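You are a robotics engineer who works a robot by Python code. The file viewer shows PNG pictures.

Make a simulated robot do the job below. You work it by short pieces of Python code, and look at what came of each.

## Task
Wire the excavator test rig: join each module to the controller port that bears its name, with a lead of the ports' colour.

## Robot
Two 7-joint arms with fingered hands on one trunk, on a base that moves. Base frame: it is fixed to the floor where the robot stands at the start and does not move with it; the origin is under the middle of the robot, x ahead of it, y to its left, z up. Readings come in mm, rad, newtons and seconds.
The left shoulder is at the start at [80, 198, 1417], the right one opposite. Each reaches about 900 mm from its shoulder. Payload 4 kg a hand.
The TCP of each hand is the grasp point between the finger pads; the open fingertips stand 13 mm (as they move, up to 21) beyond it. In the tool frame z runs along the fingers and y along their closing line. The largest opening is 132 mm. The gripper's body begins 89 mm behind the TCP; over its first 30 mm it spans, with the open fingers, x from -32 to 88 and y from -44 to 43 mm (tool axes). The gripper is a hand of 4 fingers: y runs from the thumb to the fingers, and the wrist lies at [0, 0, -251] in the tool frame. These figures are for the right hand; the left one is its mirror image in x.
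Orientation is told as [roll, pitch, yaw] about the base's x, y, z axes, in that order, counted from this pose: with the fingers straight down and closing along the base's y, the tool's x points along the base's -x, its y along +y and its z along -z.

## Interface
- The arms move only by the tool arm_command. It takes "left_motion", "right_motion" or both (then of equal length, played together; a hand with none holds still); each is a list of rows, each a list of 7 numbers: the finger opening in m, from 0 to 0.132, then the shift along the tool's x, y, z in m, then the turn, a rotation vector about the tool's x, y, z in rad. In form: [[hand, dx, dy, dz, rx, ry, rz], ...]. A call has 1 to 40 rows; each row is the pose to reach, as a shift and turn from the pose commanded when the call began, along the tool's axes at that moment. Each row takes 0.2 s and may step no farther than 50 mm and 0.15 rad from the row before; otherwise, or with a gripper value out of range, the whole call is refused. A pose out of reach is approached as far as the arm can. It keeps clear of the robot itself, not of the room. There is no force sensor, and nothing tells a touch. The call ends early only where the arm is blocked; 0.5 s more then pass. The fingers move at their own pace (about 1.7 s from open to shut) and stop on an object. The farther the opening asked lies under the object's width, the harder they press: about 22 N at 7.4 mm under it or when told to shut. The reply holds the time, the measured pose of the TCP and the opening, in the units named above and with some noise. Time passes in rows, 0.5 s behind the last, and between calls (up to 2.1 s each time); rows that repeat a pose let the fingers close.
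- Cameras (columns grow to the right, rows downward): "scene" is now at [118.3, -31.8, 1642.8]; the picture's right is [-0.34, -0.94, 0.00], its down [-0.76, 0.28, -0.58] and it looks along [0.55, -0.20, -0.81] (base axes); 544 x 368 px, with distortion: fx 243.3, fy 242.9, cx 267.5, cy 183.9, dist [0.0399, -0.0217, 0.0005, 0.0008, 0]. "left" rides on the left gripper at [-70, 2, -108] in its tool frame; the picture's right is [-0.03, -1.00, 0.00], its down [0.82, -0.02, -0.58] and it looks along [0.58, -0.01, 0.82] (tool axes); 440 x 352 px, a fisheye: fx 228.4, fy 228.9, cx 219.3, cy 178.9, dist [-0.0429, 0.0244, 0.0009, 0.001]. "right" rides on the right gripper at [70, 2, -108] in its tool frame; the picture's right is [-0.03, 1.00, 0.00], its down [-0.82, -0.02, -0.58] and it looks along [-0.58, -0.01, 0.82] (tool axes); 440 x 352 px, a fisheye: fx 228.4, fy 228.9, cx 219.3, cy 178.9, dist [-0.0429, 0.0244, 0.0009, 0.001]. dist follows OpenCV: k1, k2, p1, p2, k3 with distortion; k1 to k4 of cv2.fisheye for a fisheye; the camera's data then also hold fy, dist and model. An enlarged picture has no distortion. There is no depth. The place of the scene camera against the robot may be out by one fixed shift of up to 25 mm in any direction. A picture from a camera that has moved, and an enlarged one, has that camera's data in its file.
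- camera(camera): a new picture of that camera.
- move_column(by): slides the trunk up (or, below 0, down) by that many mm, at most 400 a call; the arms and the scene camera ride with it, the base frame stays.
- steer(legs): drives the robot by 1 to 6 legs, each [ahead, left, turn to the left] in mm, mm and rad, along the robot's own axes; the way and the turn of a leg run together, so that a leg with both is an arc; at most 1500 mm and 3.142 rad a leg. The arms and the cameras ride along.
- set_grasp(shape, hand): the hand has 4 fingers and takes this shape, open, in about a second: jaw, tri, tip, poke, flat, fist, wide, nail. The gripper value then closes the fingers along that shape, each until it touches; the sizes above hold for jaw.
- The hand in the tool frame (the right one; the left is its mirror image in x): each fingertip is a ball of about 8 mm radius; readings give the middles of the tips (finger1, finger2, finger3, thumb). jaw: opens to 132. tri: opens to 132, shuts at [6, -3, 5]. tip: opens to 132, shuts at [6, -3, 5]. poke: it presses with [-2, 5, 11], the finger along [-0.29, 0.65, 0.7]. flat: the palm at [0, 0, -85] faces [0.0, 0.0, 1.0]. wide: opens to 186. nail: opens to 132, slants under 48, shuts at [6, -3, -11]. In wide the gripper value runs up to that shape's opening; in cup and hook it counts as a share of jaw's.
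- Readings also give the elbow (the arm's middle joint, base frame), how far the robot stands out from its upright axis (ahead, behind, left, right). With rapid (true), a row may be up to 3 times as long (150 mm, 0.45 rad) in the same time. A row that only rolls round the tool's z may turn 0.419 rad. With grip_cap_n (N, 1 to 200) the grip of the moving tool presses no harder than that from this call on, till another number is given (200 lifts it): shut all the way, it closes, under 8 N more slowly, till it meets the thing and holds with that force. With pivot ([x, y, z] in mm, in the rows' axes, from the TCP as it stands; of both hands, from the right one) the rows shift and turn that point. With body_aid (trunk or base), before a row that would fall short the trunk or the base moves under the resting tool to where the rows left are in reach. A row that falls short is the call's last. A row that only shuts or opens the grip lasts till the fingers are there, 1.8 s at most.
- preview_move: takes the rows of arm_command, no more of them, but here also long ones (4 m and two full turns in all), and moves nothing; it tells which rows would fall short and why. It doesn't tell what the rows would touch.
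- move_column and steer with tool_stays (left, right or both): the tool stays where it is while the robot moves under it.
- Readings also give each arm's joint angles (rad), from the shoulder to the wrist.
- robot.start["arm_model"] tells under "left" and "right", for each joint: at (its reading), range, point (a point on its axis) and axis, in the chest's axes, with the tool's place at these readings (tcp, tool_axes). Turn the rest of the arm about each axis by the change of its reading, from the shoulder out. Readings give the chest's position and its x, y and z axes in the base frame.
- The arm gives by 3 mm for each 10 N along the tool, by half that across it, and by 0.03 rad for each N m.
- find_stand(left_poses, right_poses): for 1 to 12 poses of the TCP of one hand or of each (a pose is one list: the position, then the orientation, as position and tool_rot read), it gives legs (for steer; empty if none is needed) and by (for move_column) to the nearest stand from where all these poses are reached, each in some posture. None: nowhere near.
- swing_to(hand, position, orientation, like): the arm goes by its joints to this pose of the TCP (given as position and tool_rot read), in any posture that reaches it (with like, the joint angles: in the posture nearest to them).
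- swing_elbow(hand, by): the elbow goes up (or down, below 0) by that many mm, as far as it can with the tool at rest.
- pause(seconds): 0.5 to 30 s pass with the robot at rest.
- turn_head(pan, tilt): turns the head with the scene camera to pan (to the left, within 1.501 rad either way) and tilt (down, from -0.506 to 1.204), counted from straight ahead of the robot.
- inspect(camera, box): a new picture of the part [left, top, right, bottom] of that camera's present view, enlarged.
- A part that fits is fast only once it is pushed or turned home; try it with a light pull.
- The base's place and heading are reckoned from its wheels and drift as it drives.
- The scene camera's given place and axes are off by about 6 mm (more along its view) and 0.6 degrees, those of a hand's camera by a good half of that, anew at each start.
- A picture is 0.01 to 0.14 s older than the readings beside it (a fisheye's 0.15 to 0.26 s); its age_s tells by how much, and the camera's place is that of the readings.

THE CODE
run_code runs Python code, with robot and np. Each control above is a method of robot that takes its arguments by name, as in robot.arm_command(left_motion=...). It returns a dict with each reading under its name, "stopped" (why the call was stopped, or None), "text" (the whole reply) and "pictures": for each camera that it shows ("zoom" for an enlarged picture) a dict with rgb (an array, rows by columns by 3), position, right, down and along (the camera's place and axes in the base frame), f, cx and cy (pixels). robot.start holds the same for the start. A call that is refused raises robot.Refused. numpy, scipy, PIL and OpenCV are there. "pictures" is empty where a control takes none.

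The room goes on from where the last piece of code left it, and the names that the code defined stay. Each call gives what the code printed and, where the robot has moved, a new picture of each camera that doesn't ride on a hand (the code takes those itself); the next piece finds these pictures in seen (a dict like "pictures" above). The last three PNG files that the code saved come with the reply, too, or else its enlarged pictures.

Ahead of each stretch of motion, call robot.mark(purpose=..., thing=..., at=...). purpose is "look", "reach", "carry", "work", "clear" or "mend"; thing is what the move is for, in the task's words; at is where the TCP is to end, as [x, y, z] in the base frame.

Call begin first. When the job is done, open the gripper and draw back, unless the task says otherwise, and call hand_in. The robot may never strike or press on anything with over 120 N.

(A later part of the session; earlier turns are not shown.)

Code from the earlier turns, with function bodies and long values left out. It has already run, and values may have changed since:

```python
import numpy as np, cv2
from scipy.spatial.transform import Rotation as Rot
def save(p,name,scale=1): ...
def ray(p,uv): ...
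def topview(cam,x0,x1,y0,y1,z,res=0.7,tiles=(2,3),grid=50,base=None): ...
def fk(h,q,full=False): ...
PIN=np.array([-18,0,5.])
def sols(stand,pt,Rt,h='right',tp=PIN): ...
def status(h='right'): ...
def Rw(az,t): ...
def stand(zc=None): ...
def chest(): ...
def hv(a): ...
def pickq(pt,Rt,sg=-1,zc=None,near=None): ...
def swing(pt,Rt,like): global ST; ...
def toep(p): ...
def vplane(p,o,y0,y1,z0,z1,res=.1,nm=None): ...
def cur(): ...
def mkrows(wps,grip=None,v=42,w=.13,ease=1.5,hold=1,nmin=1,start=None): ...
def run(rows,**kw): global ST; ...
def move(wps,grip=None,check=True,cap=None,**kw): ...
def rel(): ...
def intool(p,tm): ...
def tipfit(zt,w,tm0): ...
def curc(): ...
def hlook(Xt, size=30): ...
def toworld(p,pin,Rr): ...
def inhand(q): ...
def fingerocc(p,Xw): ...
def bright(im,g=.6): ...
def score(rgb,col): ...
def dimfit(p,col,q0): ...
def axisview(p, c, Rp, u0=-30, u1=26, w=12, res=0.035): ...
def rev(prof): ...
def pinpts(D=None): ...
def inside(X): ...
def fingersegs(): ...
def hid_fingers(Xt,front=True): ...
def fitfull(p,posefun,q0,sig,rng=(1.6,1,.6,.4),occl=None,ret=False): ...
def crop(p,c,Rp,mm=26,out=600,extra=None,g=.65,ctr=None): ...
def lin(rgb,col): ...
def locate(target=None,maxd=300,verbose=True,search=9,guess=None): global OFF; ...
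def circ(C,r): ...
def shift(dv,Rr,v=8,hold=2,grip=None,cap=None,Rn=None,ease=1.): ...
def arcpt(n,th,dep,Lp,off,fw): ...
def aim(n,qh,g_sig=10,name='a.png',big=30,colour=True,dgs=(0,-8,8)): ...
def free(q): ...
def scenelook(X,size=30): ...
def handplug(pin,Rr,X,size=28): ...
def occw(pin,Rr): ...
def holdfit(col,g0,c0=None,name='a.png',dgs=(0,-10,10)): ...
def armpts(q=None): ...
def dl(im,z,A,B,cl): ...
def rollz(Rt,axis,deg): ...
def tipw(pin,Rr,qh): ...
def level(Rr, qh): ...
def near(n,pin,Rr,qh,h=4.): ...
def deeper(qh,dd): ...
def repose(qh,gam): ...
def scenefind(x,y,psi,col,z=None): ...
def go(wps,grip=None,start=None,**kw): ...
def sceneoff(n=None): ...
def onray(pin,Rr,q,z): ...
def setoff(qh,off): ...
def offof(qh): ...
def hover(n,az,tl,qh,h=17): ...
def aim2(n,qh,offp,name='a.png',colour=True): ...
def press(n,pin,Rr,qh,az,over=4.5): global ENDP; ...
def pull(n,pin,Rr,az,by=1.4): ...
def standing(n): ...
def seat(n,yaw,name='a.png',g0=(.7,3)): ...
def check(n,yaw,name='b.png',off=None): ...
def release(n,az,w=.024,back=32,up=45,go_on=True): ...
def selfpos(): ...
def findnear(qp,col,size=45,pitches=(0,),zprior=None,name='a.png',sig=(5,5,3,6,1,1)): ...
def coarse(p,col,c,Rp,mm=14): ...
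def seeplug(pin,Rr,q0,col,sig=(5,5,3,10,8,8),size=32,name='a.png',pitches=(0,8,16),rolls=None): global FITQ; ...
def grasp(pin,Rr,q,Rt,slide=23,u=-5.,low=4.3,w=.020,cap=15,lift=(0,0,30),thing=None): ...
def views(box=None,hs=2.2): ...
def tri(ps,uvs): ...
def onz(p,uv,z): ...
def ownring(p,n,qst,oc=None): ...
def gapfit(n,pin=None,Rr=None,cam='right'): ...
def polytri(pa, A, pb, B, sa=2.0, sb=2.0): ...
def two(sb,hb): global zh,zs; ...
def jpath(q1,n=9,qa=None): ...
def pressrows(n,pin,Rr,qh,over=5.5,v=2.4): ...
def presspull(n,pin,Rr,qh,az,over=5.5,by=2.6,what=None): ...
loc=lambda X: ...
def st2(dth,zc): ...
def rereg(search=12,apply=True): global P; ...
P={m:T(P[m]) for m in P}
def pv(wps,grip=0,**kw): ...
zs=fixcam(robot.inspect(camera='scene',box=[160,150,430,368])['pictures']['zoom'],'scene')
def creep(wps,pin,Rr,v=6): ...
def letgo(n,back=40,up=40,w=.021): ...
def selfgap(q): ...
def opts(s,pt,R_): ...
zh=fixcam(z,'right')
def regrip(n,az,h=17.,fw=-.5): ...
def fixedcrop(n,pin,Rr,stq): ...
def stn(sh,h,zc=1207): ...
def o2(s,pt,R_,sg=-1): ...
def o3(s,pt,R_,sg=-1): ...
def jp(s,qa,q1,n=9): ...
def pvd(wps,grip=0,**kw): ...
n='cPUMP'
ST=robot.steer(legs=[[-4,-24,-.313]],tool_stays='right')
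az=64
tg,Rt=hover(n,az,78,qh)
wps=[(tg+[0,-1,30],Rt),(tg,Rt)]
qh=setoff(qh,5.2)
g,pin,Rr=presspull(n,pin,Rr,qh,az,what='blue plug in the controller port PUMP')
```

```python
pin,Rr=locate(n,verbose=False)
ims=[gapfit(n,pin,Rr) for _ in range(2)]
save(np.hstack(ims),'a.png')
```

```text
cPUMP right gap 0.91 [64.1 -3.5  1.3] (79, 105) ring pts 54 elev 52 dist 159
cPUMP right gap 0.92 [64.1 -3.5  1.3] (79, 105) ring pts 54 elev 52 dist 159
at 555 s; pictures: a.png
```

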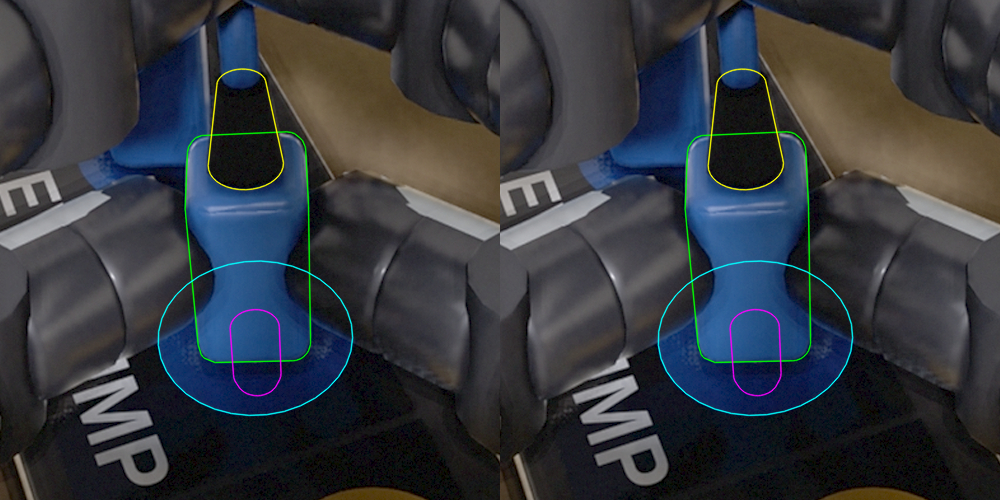

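```python
letgo(n)
pin,Rr=locate(verbose=False)
save(np.hstack([gapfit(n,pin,Rr),gapfit('cSLEW',pin,Rr)]),'b.png')
qs=scenefind(806,-391,-75,'y')
topview('scene',480,920,-620,280,803,res=.65)[0].save('a.png')
```

```text
t 557.6 n 6 stop None pinch [511.  -63.8 896.2] w 20.8 q [-0.28, -0.88, 0.68, 2.17, 1.45, -1.3, 0.95]
cPUMP right gap 1.03 [64.8 -2.8  1.4] (126, 143) ring pts 91 elev 52 dist 221
cSLEW right gap 0.82 [62.4 -0.9  0.7] (120, 146) ring pts 53 elev 46 dist 241
scene plug [ 804.7 -387.5  802.7  -75.9    0.3    0.3] (108, 154)
at 558 s; pictures: scene, b.png, a.png
```

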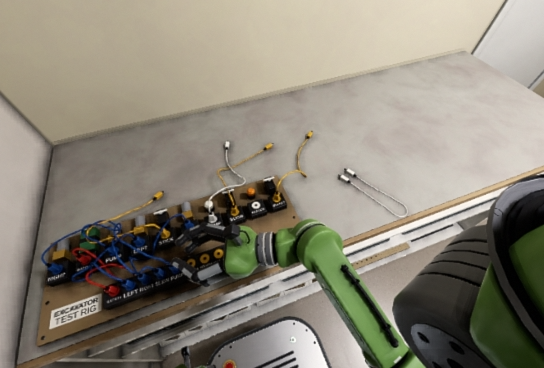

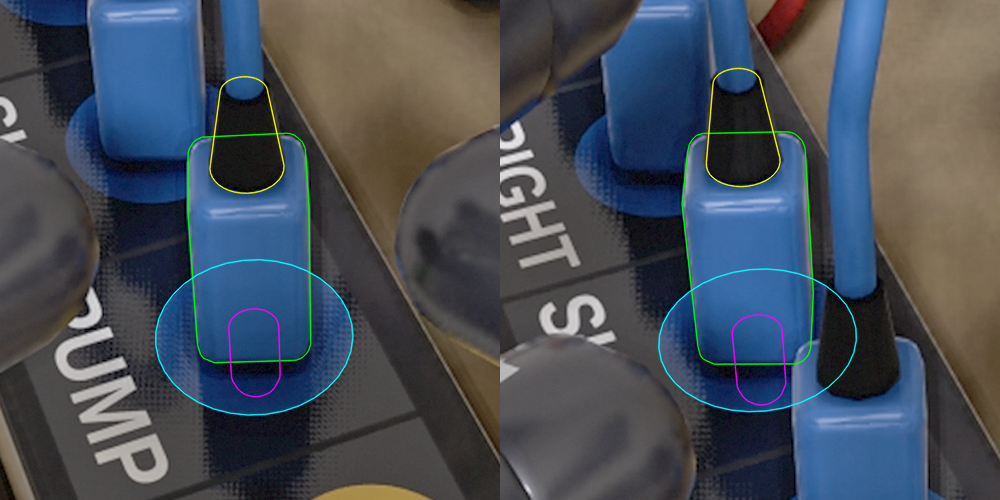

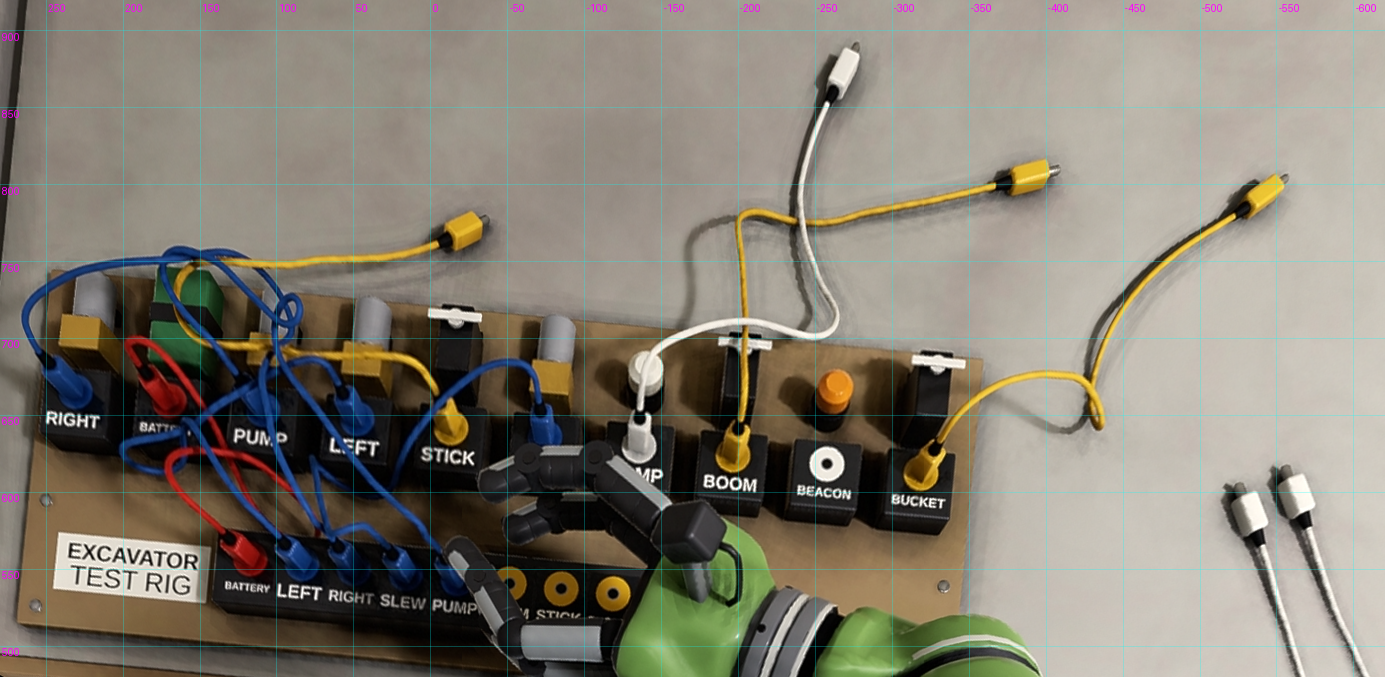

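```python
c,Rp=free(qs);d=Rp[:,0];pre=c-18*d+[0,0,30];Rg=Rw(qs[3]+180,3)
s=stand();print(s)
for p_,a,t in[(pre,104,3),(c-5*d+[0,0,4],104,3),([790,-372,890],95,18),([775,-380,940],75,42),([775,-380,940],55,42),([745,-385,1040],55,72),([745,-385,1040],35,72),([640,-180,1050],50,76),([550,-70,980],58,78)]:print(np.round(p_),a,t,o3(s,p_,Rw(a,t)))
W=[([520,-75,965],60,76),([660,-220,985],55,62),([775,-345,925],80,28),(pre,qs[3]+180,3)]
wps=[(p_,Rw(a,t)) for p_,a,t in W];pvd(wps,.02)
```

```text
(179.5, -111.4, np.float64(-0.10398711954608018), 1163.6)
[ 800. -370.  833.] 104 3 0.38 [-0.0,0.6,0.8,0.5,1.0,-2.5,0.7] [171,-196,-139] [342,-193,-139]          
[ 803. -383.  807.] 104 3 0.48 [0.0,0.6,0.7,0.6,1.0,-2.4,0.6] [173,-198,-138] [344,-199,-150]           
[ 790 -372  890] 95 18 0.26 [0.1,0.7,0.9,0.3,1.4,-2.6,0.9] [182,-208,-131] [347,-225,-89]            
[ 775 -380  940] 75 42 0.29 [0.3,0.5,1.1,0.3,1.8,-2.5,1.2] [155,-222,-147] [313,-272,-101]           
[ 775 -380  940] 55 42 0.48 [0.3,0.3,1.1,0.8,1.7,-2.4,1.4] [117,-210,-162] [281,-261,-158]           
[ 745 -385 1040] 55 72 0.63 [0.5,0.2,0.9,1.2,2.1,-2.2,1.5] [111,-216,-163] [257,-298,-204]           
[ 745 -385 1040] 35 72 0.89 [0.5,0.1,0.8,1.6,1.7,-2.0,1.6] [90,-203,-167] [224,-272,-250]            
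[ 640 -180 1050] 50 76 0.59 [0.1,-0.5,1.1,1.9,1.6,-1.8,1.6] [5,-189,-151] [130,-202,-268]            
[550 -70 980] 58 78 0.33 [-0.3,-0.7,0.8,2.2,1.3,-1.4,1.4] [-30,-230,-124] [16,-216,-289]          
20 ok
at 558 s; pictures: scene
```

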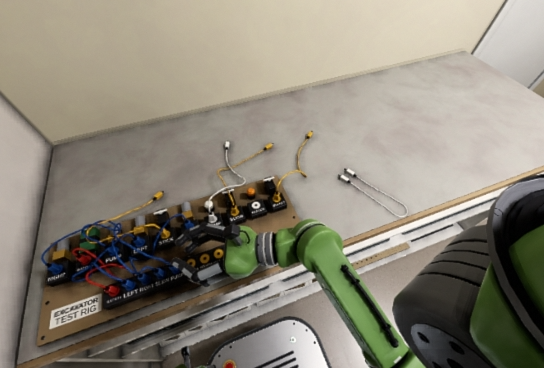

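```python
robot.mark(purpose='reach',thing='yellow BOOM lead, second plug',at=(c-5*d+[0,0,4]-Rg@PIN).tolist())
go(wps,.020,hold=2)
pin,Rr,q=findnear(qs,'y');print(q.round(1),pin.round(1),(q[:3]-qs[:3]).round(1))
views(None)
```

```text
t 562.3 n 21 stop None pinch [ 800.9 -369.   832.2] w 20.4 q [-0.01, 0.59, 0.68, 0.68, 1.11, -2.58, 0.73]
plug [ 800.5 -385.3  804.7  -75.9    1.     1.5] (129, 154)
height over plug: by size 28.0, by reading 28.9
[ 800.6 -385.7  804.2  -75.9    1.     1.5] [ 801.3 -366.2  832.7] [-4.1  1.9  1.5]
at 562 s; pictures: scene, a.png, h.png
```

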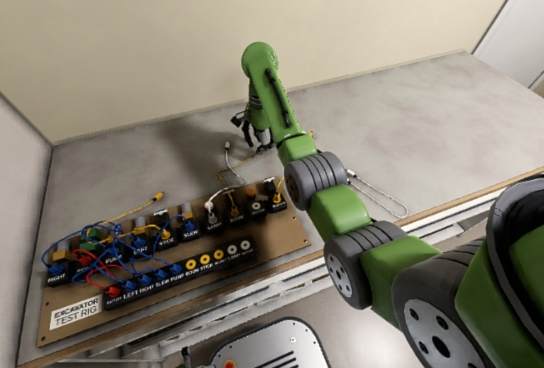

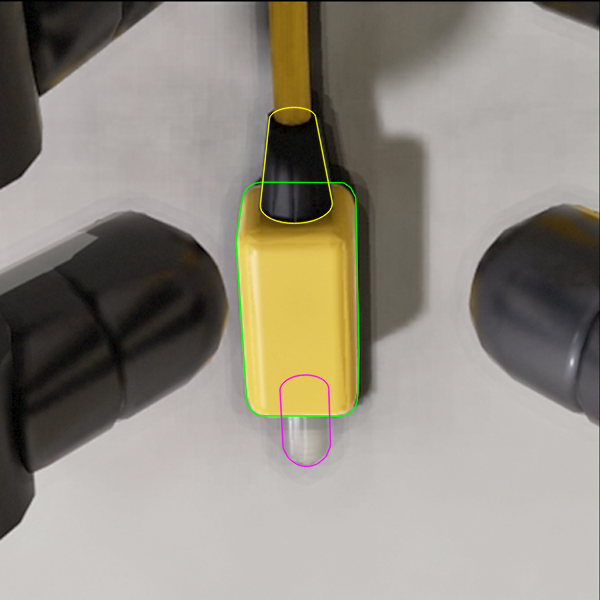

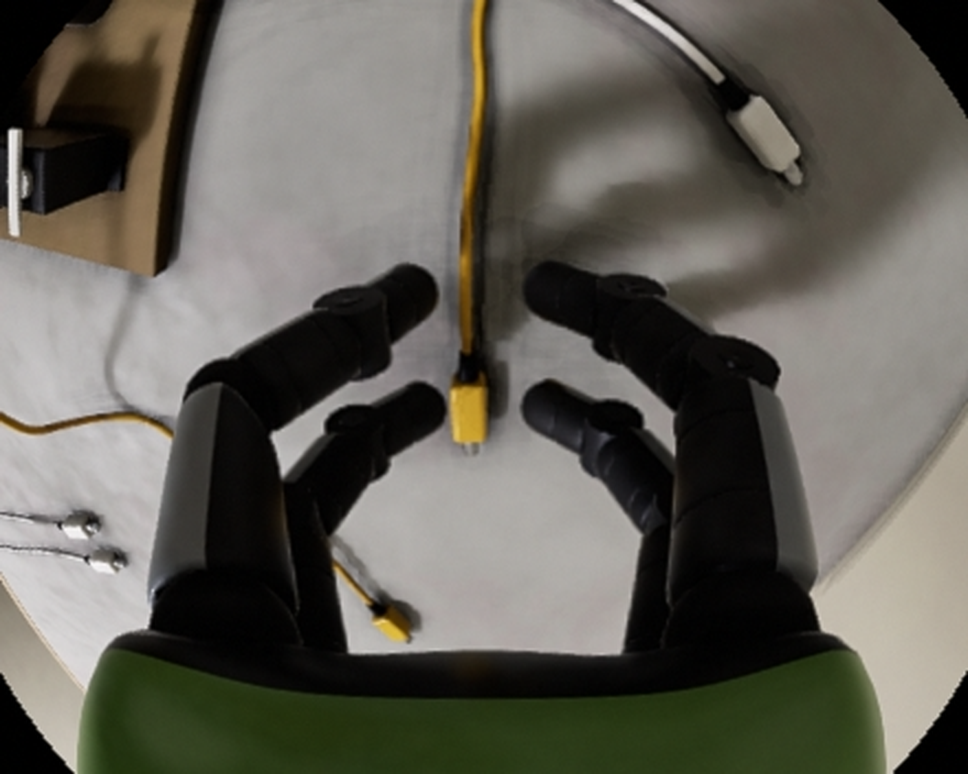

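```python
q[4]=0
tg=grasp(pin,Rr,q,Rw(q[3]+180,3),slide=0,low=4.0,thing='yellow BOOM lead, second plug',lift=(-3,0,26))
qh=holdfit('y',91)
W=[([785,-392,885],90,20),([755,-405,945],66,45),([725,-400,1020],48,70)]
wps=[(p_,Rw(a,t)) for p_,a,t in W];pvd(wps,0,v=26,w=.11)
```

```text
t 565.2 n 7 stop None pinch [ 799.7 -383.5  808.6] w 0.0 q [0.01, 0.58, 0.62, 0.73, 1.04, -2.51, 0.65]
short [0.7 0.1 1. ] [[17.8, 5.4, 5.7], [-17.7, 11.3, 5.0], [-17.9, -10.8, 4.3], [18.1, -5.3, 6.1]]
t 566.5 n 5 stop None pinch [ 796.9 -381.3  831.8] w 0.0 q [0.0, 0.56, 0.72, 0.68, 1.1, -2.59, 0.72]
[[18.1, 3.8, 6.9], [-17.7, 11.3, 5.0], [-17.9, -10.8, 4.3], [18.1, -5.3, 6.1]]
inhand [-24.6  -0.2  12.1  97.4  -0.5  -0.1] (106, 118) pinch u,off [-5.7  0.1  7.9]
17 ok
at 570 s; pictures: scene, a.png
```

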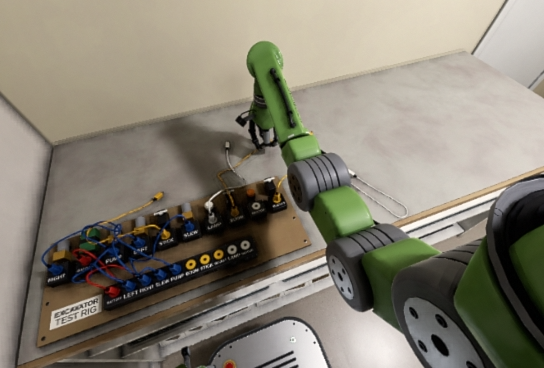

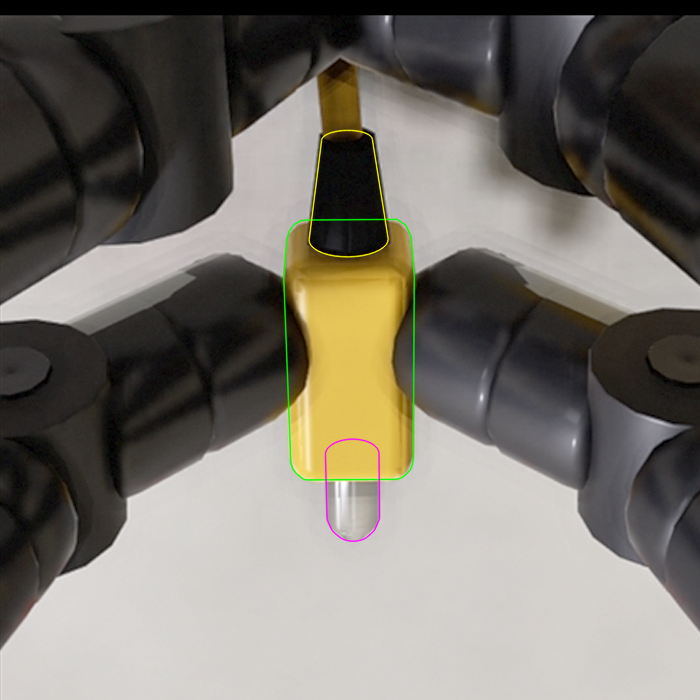

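```python
n='cBOOM';qh=setoff(qh,5.6)
robot.mark(purpose='carry',thing='yellow BOOM lead, second plug',at=(P[n]+[0,0,17]-Rw(64,78)@PIN).tolist())
go(wps,0,v=24,w=.11,hold=1)
print(ST['right_fingertips'])
views([160,100,340,250])
```

```text
t 573.9 n 17 stop None pinch [ 724.2 -404.5 1022.4] w 0.0 q [0.57, -0.16, 1.5, 0.81, 1.98, -2.12, 1.3]
[[18.1, 3.8, 6.9], [-17.7, 11.3, 5.0], [-17.9, -10.8, 4.3], [18.1, -5.3, 6.1]]
at 576 s; pictures: scene, z.png, h.png
```

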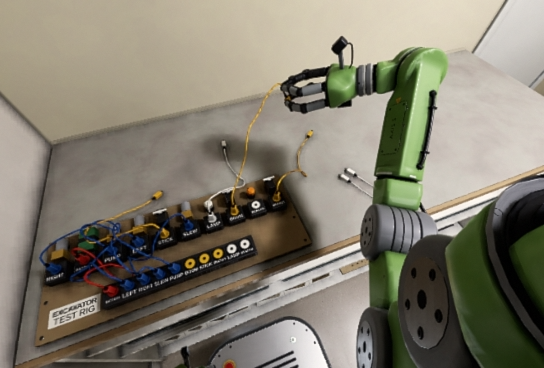

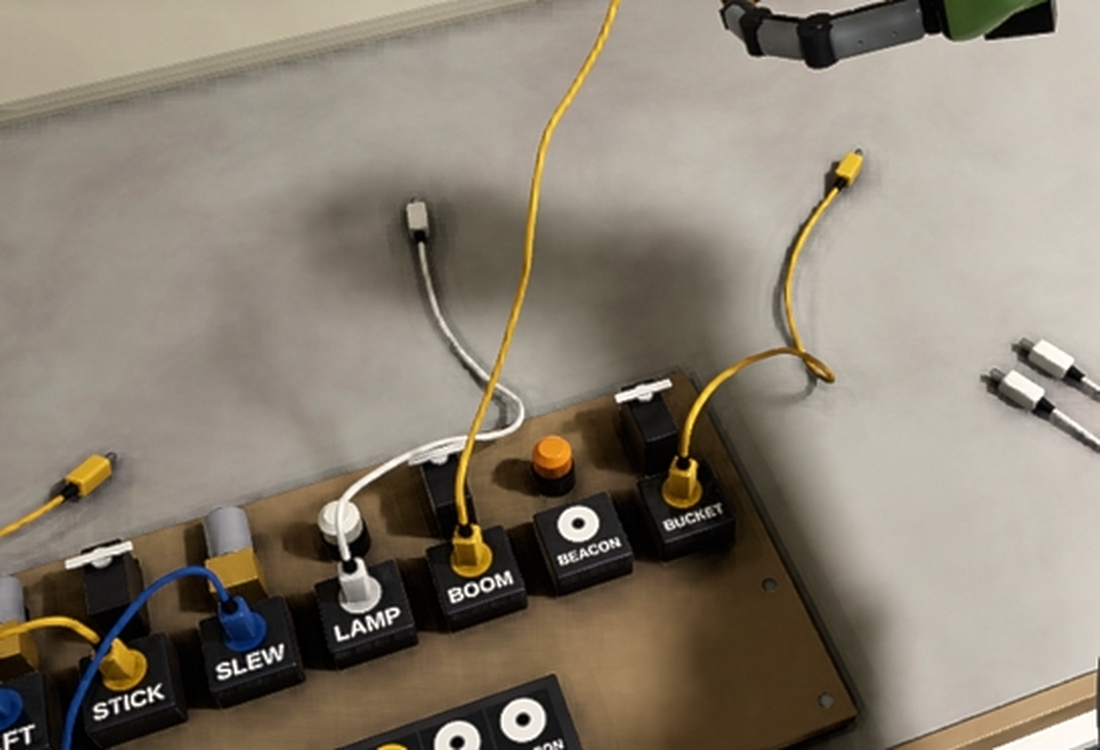

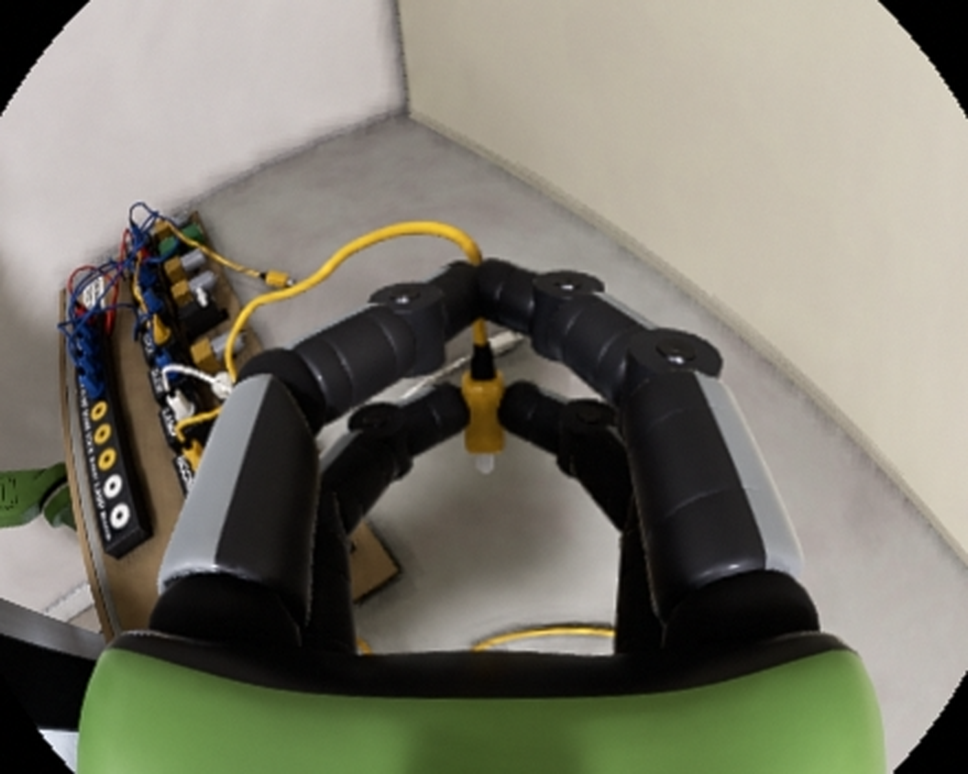

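```python
W=[([690,-230,1085],42,78),([620,-60,1065],48,78),([545,-42,965],59,78)]
wps=[(p_,Rw(a,t)) for p_,a,t in W]
if pvd(wps,0,v=32,w=.11):
    go(wps,0,v=32,w=.11,hold=1)
    print(ST['right_fingertips'])
    views([110,150,310,310])
```

```text
19 ok
t 581.0 n 19 stop stopped in row 9 (right hand): the arm was blocked; the commanded pose is now the measured one pinch [ 690.  -232.8 1084.3] w 0.0 q [0.19, -0.73, 1.64, 1.48, 1.51, -1.65, 1.41] stopped in row 9 (right hand): the arm was blocked; the commanded pose is now the measured one
[[18.1, 3.8, 6.9], [-17.7, 11.3, 5.0], [-17.9, -10.8, 4.3], [18.1, -5.3, 6.1]]
at 583 s; pictures: scene, z.png, h.png
```

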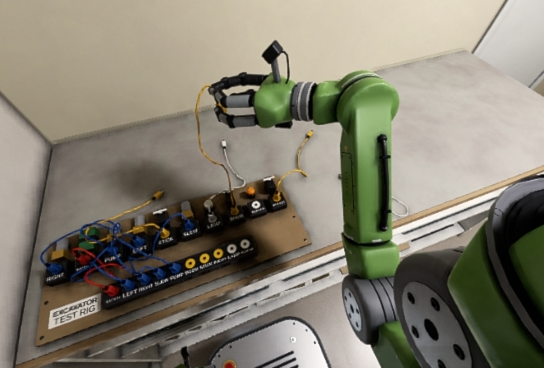

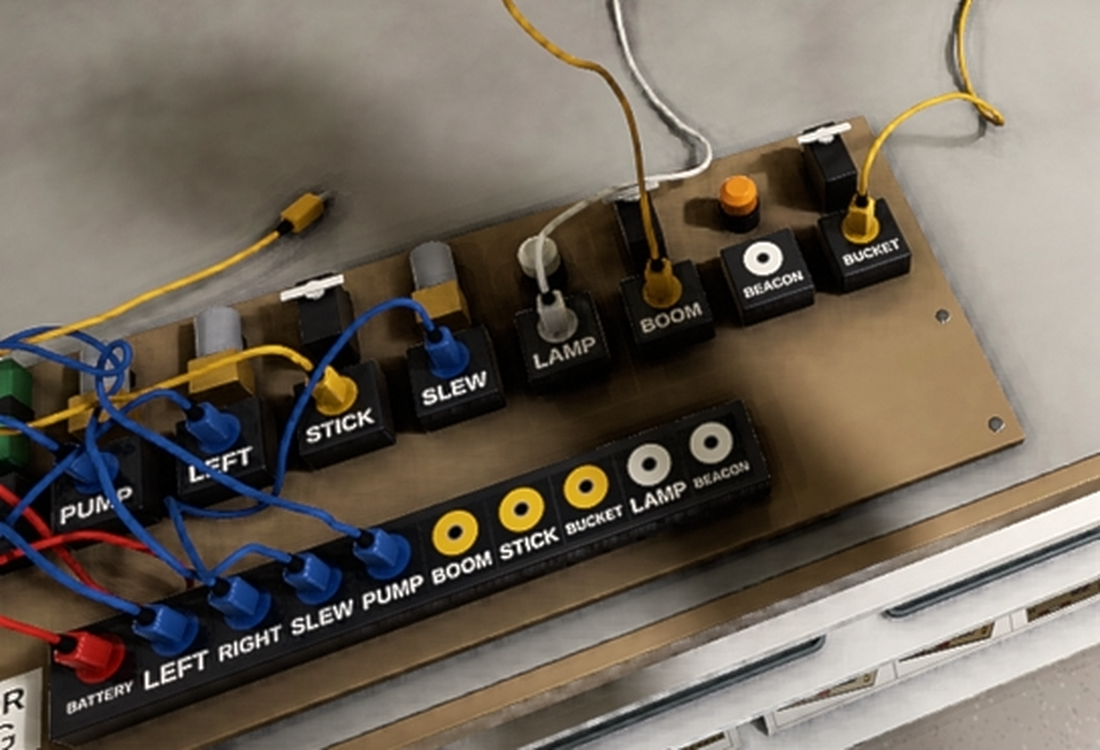

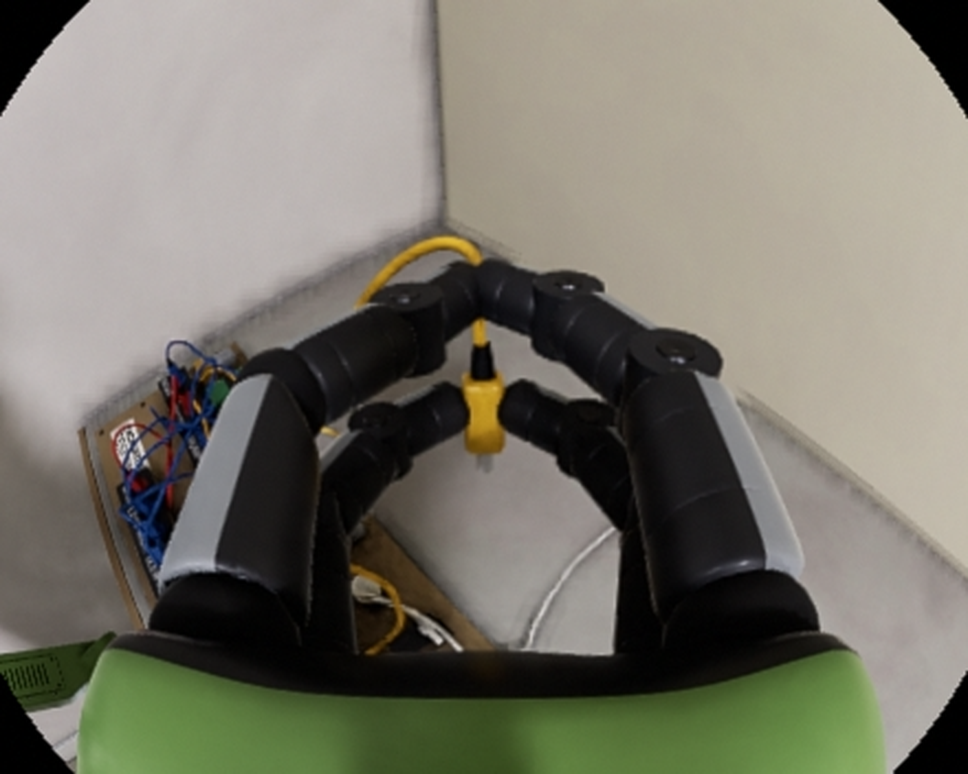

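```python
qa=np.array(ST['right_joint angles']);print(ST['text'][:900])
p_,R_,pts,_=fk('right',qa,True);print(np.round(pts).astype(int).tolist())
pin,Rr=cur()
S_=[t for t in sols(stand(),pin,Rr) if t[1][5]<0];S_.sort(key=lambda t:t[1][2])
for m_,q_ in S_:
    g=selfgap(q_);print(round(m_,2),q_.round(2),g[0],g[1])
```

```text
time_s: 581.0
left_position: [335.0, 71.8, 411.6]
left_tool_rot: [0.001, 0.002, -0.104]
left_gripper_width: 26.6
left_shape: jaw
left_fingertips: [[-18.2, 19.9, 5.1], [19.2, 20.0, 4.7], [18.1, -21.3, 4.8], [-17.7, -21.2, 4.3]]
left_joint angles: [-0.003, -0.89, 0.52, 1.251, 2.864, 1.033, -1.843]
left_elbow: [122.3, 95.1, 883.3]
right_position: [689.0, -233.3, 1102.9]
right_tool_rot: [0.059, 1.357, -2.35]
right_gripper_width: 0.0
right_shape: tip
right_fingertips: [[18.1, 3.8, 6.9], [-17.7, 11.3, 5.0], [-17.9, -10.8, 4.3], [18.1, -5.3, 6.1]]
right_joint angles: [0.19, -0.726, 1.635, 1.477, 1.513, -1.648, 1.412]
right_elbow: [276.3, -328.8, 959.9]
right joints allow a turn about the tool's z of: [0.0, -4.887]
trunk travel left (down, up): [-569.0, 271.0]
robot x, y, heading: [180.4, -111.9, -0.103]
stands out: [544.0, 275.0, 275.0, 299.0]
chest position: [179.8, -112.1, 1160.1]
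chest axes:
[[77, -197, 100], [77, -197, 0], [-32, -176, -125], [120, -205, -200], [212, -223, -153], [351, -250, -2], [397, -199, -17]]
0.27 [ 0.19  0.24  0.32  2.29  1.65 -1.99  1.97] [ 117. -205. -163.] [ 235. -227. -286.]
0.41 [ 0.19  0.1   0.55  2.16  1.63 -1.95  1.91] [  94. -200. -167.] [ 221. -224. -280.]
0.52 [ 0.19 -0.02  0.72  2.05  1.61 -1.92  1.85] [  74. -196. -168.] [ 208. -222. -272.]
0.61 [ 0.19 -0.13  0.88  1.95  1.59 -1.88  1.78] [  56. -193. -166.] [ 195. -219. -265.]
0.64 [ 0.19 -0.23  1.02  1.86  1.57 -1.84  1.72] [  40. -190. -163.] [ 182. -217. -256.]
0.51 [ 0.19 -0.33  1.14  1.78  1.56 -1.8   1.66] [  25. -187. -159.] [ 170. -215. -247.]
0.39 [ 0.19 -0.42  1.26  1.7   1.54 -1.76  1.61] [  11. -184. -153.] [ 158. -212. -237.]
0.28 [ 0.19 -0.51  1.38  1.63  1.53 -1.73  1.55] [  -2. -182. -147.] [ 147. -210. -227.]
0.17 [ 0.19 -0.59  1.48  1.56  1.52 -1.69  1.49] [ -15. -179. -139.] [ 136. -208. -216.]
0.07 [ 0.19 -0.68  1.59  1.49  1.51 -1.66  1.43] [ -26. -177. -130.] [ 126. -206. -205.]
at 583 s; pictures: none, as the robot has not moved
```

```python
robot.mark(purpose='mend',thing='arm posture after the blocked move',at=list(ST['right_position']))
ST=robot.swing_elbow(hand='right',by=-65);status();print(selfgap(ST['right_joint angles']),ST['right_elbow'])
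robot.mark(purpose='carry',thing='yellow BOOM lead, second plug',at=(P[n]+[0,0,17]-Rw(64,78)@PIN).tolist())
W=[([640,-60,1060],46,78),([548,-40,965],58,78)]
wps=[(p_,Rw(a,t)) for p_,a,t in W]
if pvd(wps,0,v=30,w=.11):
    go(wps,0,v=30,w=.11,hold=1)
    print(ST['right_fingertips'],selfgap(ST['right_joint angles']))
    views([110,150,310,310])
```

```text
t 584.5 stop None right [688.9, -233.4, 1102.6] [0.058, 1.356, -2.353] w 0.0 q [0.192, -0.632, 1.534, 1.539, 1.524, -1.688, 1.478]
(array([ -20., -178., -135.]), array([ 132., -208., -211.])) [291.3, -330.8, 947.4]
14 ok
t 586.4 n 14 stop stopped in row 3 (right hand): the arm was blocked; the commanded pose is now the measured one pinch [ 690.1 -225.3 1083.1] w 0.0 q [0.17, -0.62, 1.53, 1.56, 1.5, -1.68, 1.5] stopped in row 3 (right hand): the arm was blocked; the commanded pose is now the measured one
[[18.1, 3.8, 6.9], [-17.7, 11.3, 5.0], [-17.9, -10.8, 4.3], [18.1, -5.3, 6.1]] (array([ -19., -181., -136.]), array([ 133., -206., -212.]))
at 588 s; pictures: scene, z.png, h.png
```

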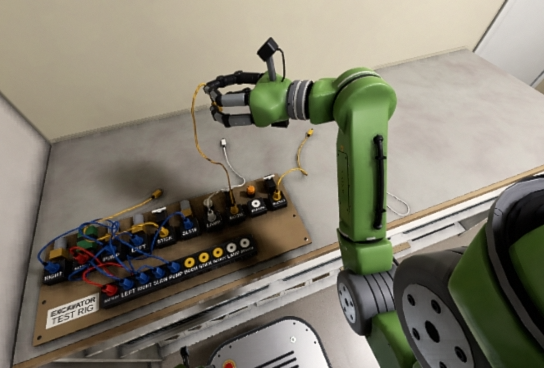

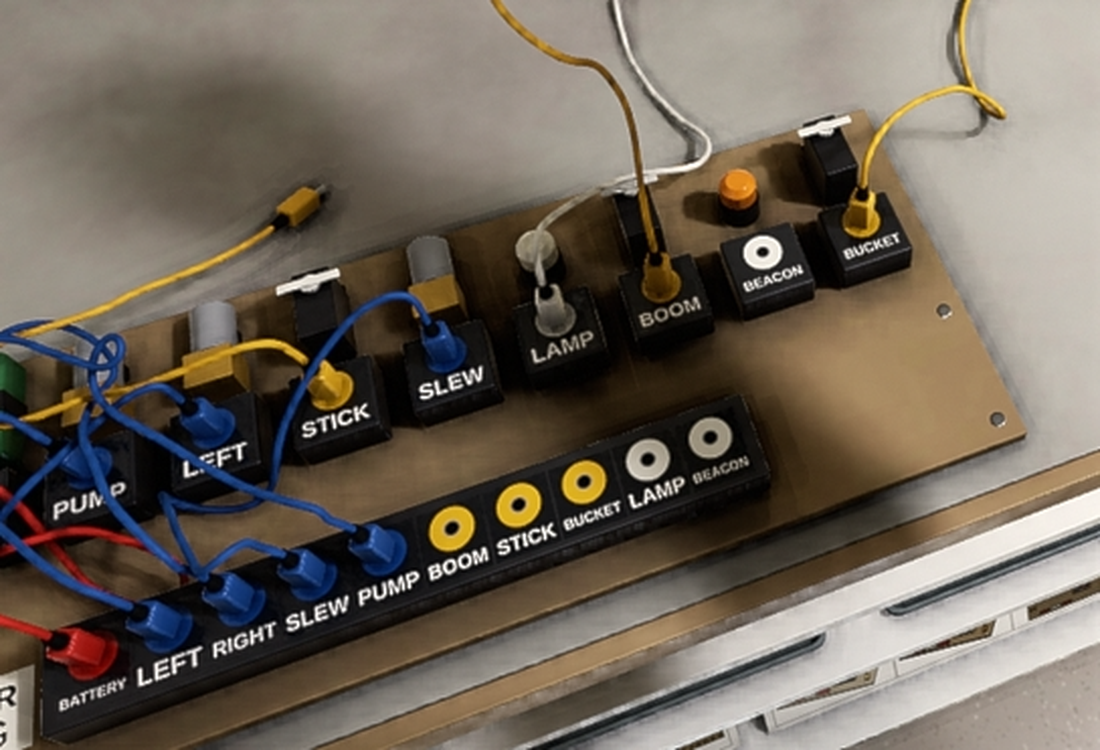

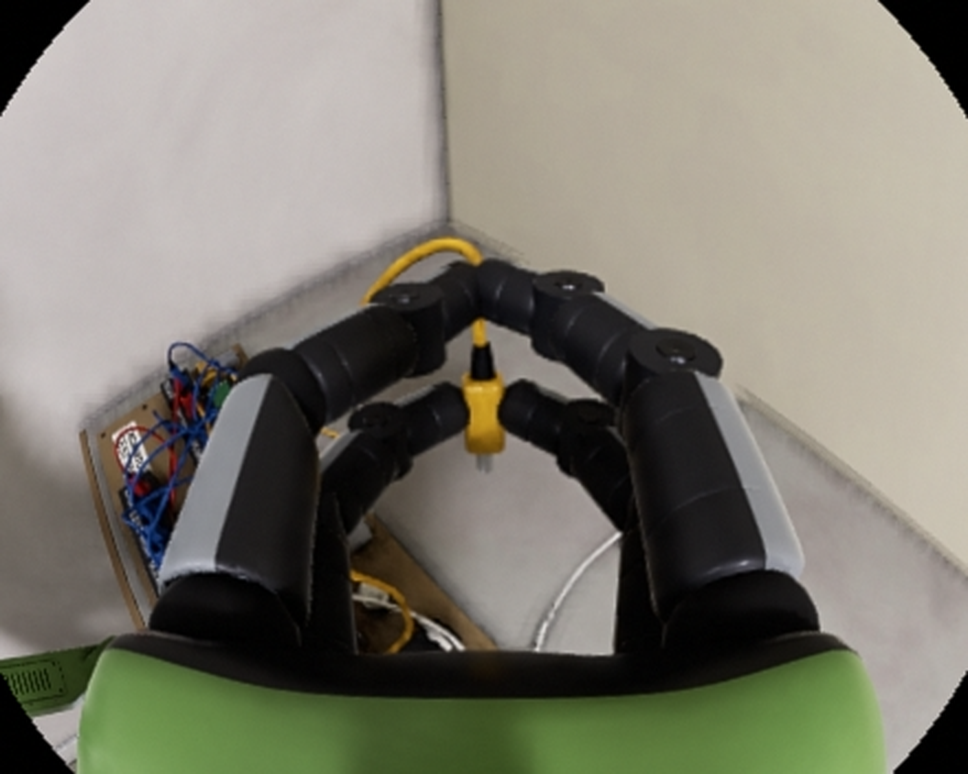

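```python
print(ST['text'][900:])
print({k:v for k,v in robot.start['arm_model']['right'].items()} if isinstance(robot.start['arm_model']['right'],dict) else robot.start['arm_model']['right'])
for lab,q_ in [('now',ST['right_joint angles']),('blocked1',[0.19,-0.73,1.64,1.48,1.51,-1.65,1.41]),('ok swing',[0.51,-0.438,1.0,1.635,1.773,-2.014,1.33]),('ok boom',[0.57,-0.16,1.5,0.81,1.98,-2.12,1.3]),('ok',[-0.27,-0.59,0.84,1.97,1.76,1.43,-1.25]),('ok',[-0.25,-0.27,1.03,1.6,1.25,-1.58,1.49]),('meet',[0.04,-0.93,0.34,2.23,1.59,-1.15,0.5])]:
    p_,R_,pts,_=fk('right',np.array(q_),True);print(lab,np.round(pts[2:6]).astype(int).tolist())
```

```text
: [[0.9946, -0.1038, -0.0004], [0.1038, 0.9946, 0.0004], [0.0004, -0.0005, 1.0]]
head pan, tilt: [-0.351, 0.946]
stopped in row 3 (right hand): the arm was blocked; the commanded pose is now the measured one
{'at': [0.23213, -0.70476, 1.23098, 1.4673, 2.03872, 2.64644, 0.23579], 'range': [[-1.8675, 1.8675], [-1.15192, 2.16421], [-0.45379, 1.65806], [0.03491, 2.56563], [-2.86234, 2.86234], [-2.86234, 2.86234], [-3.00197, 3.00197]], 'point': [[77.4, -197.0, 100.4], [77.5, -197.0, 0.3], [-28.1, -172.0, -127.8], [84.5, -198.6, -254.7], [185.6, -222.5, -247.3], [369.5, -266.0, -161.8], [369.7, -266.1, -231.8]], 'axis': [[0.0017, -0.0004, -1.0], [-0.2301, -0.9732, 0.0], [-0.2301, -0.9732, 0.0], [-0.2301, -0.9732, 0.0], [0.8868, -0.2097, 0.4119], [0.8432, 0.202, -0.4982], [0.0025, -0.0004, -1.0]], 'slides': [False, False, False, False, False, False, False], 'tcp': [370.2, -266.1, -413.2], 'tool_axes': [[-1.0, 0.0, -0.0025], [0.0, 1.0, -0.0004], [0.0025, -0.0004, -1.0]]}
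now [[-19, -181, -136], [133, -206, -212], [221, -221, -158], [350, -243, 3]]
blocked1 [[-32, -176, -125], [120, -205, -199], [211, -223, -152], [350, -249, -1]]
ok swing [[16, -162, -152], [121, -221, -275], [208, -270, -246], [354, -352, -124]]
ok boom [[55, -183, -165], [200, -275, -169], [285, -330, -145], [431, -424, -31]]
ok [[-12, -222, -139], [62, -202, -293], [158, -175, -263], [317, -131, -137]]
ok [[34, -208, -162], [172, -173, -258], [263, -150, -214], [405, -113, -67]]
meet [[-57, -192, -100], [-120, -189, -260], [-20, -193, -289], [187, -201, -274]]
at 588 s; pictures: none, as the robot has not moved
```

```python
W=[([722,-212,1008],40,78),([700,-70,1000],43,78),([560,-36,958],56,78)]
wps=[(p_,Rw(a,t)) for p_,a,t in W]
if pvd(wps,0,v=22,w=.08):
    go(wps,0,v=22,w=.08,hold=1)
    print(ST['right_fingertips'],selfgap(ST['right_joint angles']))
    views([110,150,310,310])
```

```text
20 ok
t 596.3 n 20 stop None pinch [558.9 -36.4 957.7] w 0.0 q [-0.49, -1.0, 1.14, 1.98, 1.03, -1.11, 1.26]
[[18.1, 3.8, 6.9], [-17.7, 11.3, 5.0], [-17.9, -10.8, 4.3], [18.1, -5.3, 6.1]] (array([ -47., -264.,  -91.]), array([   6., -236., -252.]))
at 596 s; pictures: scene, z.png, h.png
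```

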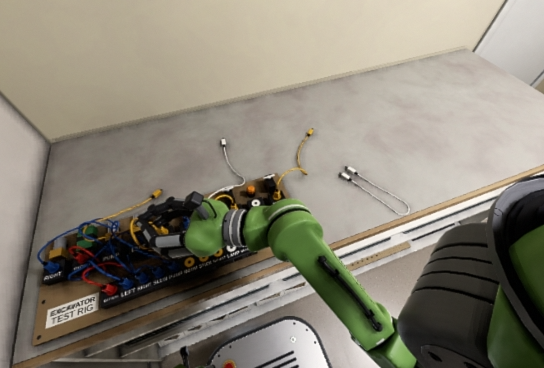

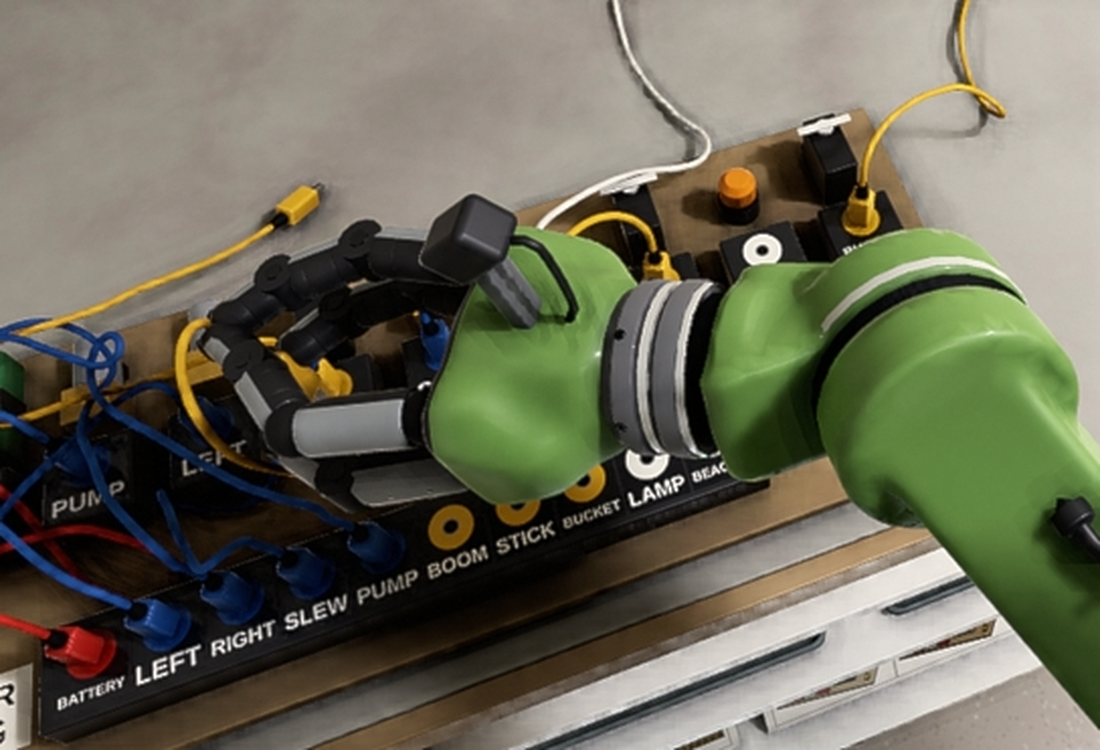

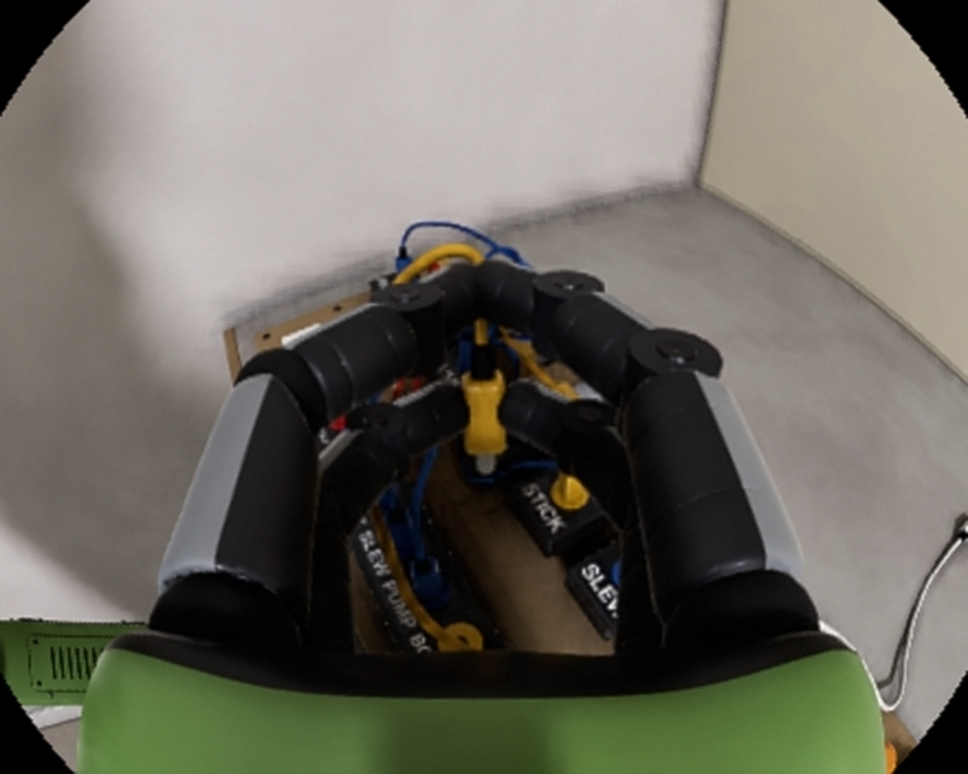

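```python
pin,Rr=locate(verbose=False)
two([125,185,245,267],[130,140,310,320])
print(pin.round())
```

```text
no rings
[559. -34. 959.]
at 596 s; pictures: a.png
```

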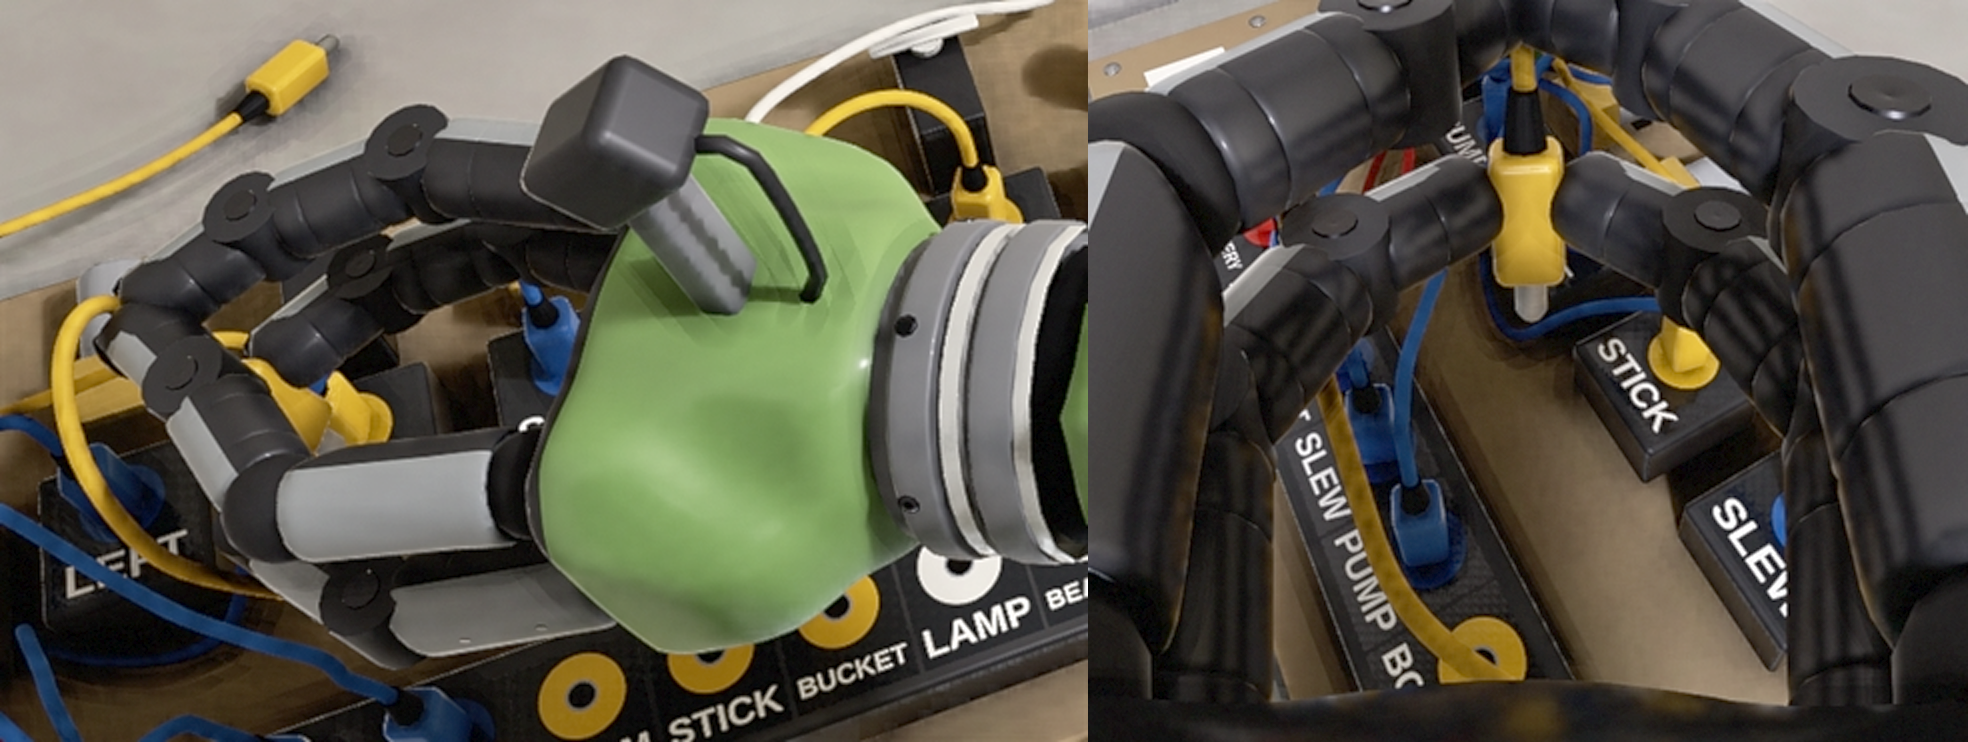

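```python
A=[(1328-1088,385),(1345-1088,470),(1372-1088,565),(1430-1088,630),(1495-1088,672)]
for uv in A:
    d_=ray(zh,np.array([uv])/2.)[0];d_/=np.linalg.norm(d_)
    print([ (zh['position']+d_*r).round().tolist() for r in(130,150,170)], 'px4mm',[round(2*zh['f']*4/r) for r in(130,150,170)])
for uv in[(60,400),(130,550),(200,585),(275,595)]:print(uv,[onz(zs,np.array(uv)/2.,z)[0].round().tolist() for z in(920,950,980)])
print(tipw(pin,Rr,qh)[0].round())
s=stand()
for p_,a in[([490,-60,965],64),([480,-50,965],70),([485,-70,900],64)]:print(p_,o3(s,p_,Rw(a,78)))
```

```text
[[519.0, -44.0, 956.0], [520.0, -33.0, 939.0], [522.0, -23.0, 922.0]] px4mm [27, 24, 21]
[[516.0, -53.0, 951.0], [517.0, -44.0, 933.0], [518.0, -35.0, 915.0]] px4mm [27, 24, 21]
[[513.0, -65.0, 945.0], [514.0, -57.0, 927.0], [514.0, -50.0, 908.0]] px4mm [27, 24, 21]
[[516.0, -75.0, 942.0], [517.0, -69.0, 923.0], [518.0, -63.0, 904.0]] px4mm [27, 24, 21]
[[520.0, -83.0, 940.0], [522.0, -79.0, 921.0], [523.0, -75.0, 901.0]] px4mm [27, 24, 21]
(60, 400) [[607.0, 19.0, 920.0], [587.0, 9.0, 950.0], [566.0, -1.0, 980.0]]
(130, 550) [[564.0, 11.0, 920.0], [546.0, 1.0, 950.0], [529.0, -8.0, 980.0]]
(200, 585) [[549.0, -1.0, 920.0], [533.0, -10.0, 950.0], [516.0, -19.0, 980.0]]
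(275, 595) [[540.0, -15.0, 920.0], [524.0, -23.0, 950.0], [508.0, -31.0, 980.0]]
[558. -36. 934.]
[490, -60, 965] 0.20 [-0.3,-0.9,0.8,2.3,1.4,-1.4,1.2] [-52,-240,-98] [-35,-235,-268]          
[480, -50, 965] 0.26 [-0.3,-0.8,0.8,2.3,1.5,-1.5,1.3] [-41,-234,-112] [-15,-226,-282]         
[485, -70, 900] 0.23 [-0.3,-0.9,0.5,2.3,1.5,-1.3,1.0] [-47,-231,-107] [-67,-236,-277]
at 596 s; pictures: none, as the robot has not moved
```

```python
def rollz(R_,deg):return R_@Rot.from_euler('z',np.radians(deg)).as_matrix()
robot.mark(purpose='mend',thing='yellow BOOM cord looped round the hand',at=[545,-60,990])
wps=[([548,-60,978],rollz(Rw(40,78),75))]
print(o3(stand(),*wps[0]))
if pvd(wps,0,v=22,w=.13):
    go(wps,0,v=22,w=.13,hold=1)
    print(ST['right_fingertips'],selfgap(ST['right_joint angles']))
    views([110,150,310,310])
```

```text
0.05 [-0.7,-1.0,1.0,2.2,0.5,-0.9,3.0] [-37,-285,-85] [-18,-270,-255]          
14 ok
t 599.5 n 14 stop None pinch [549.  -58.1 978.5] w 0.0 q [-0.67, -1.18, 1.11, 2.14, 0.41, -0.84, 2.93]
[[18.1, 3.8, 6.9], [-17.7, 11.3, 5.0], [-17.9, -10.8, 4.3], [17.9, -3.9, 5.6]] (array([ -44., -294.,  -64.]), array([ -24., -278., -234.]))
at 600 s; pictures: scene, z.png, h.png
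```

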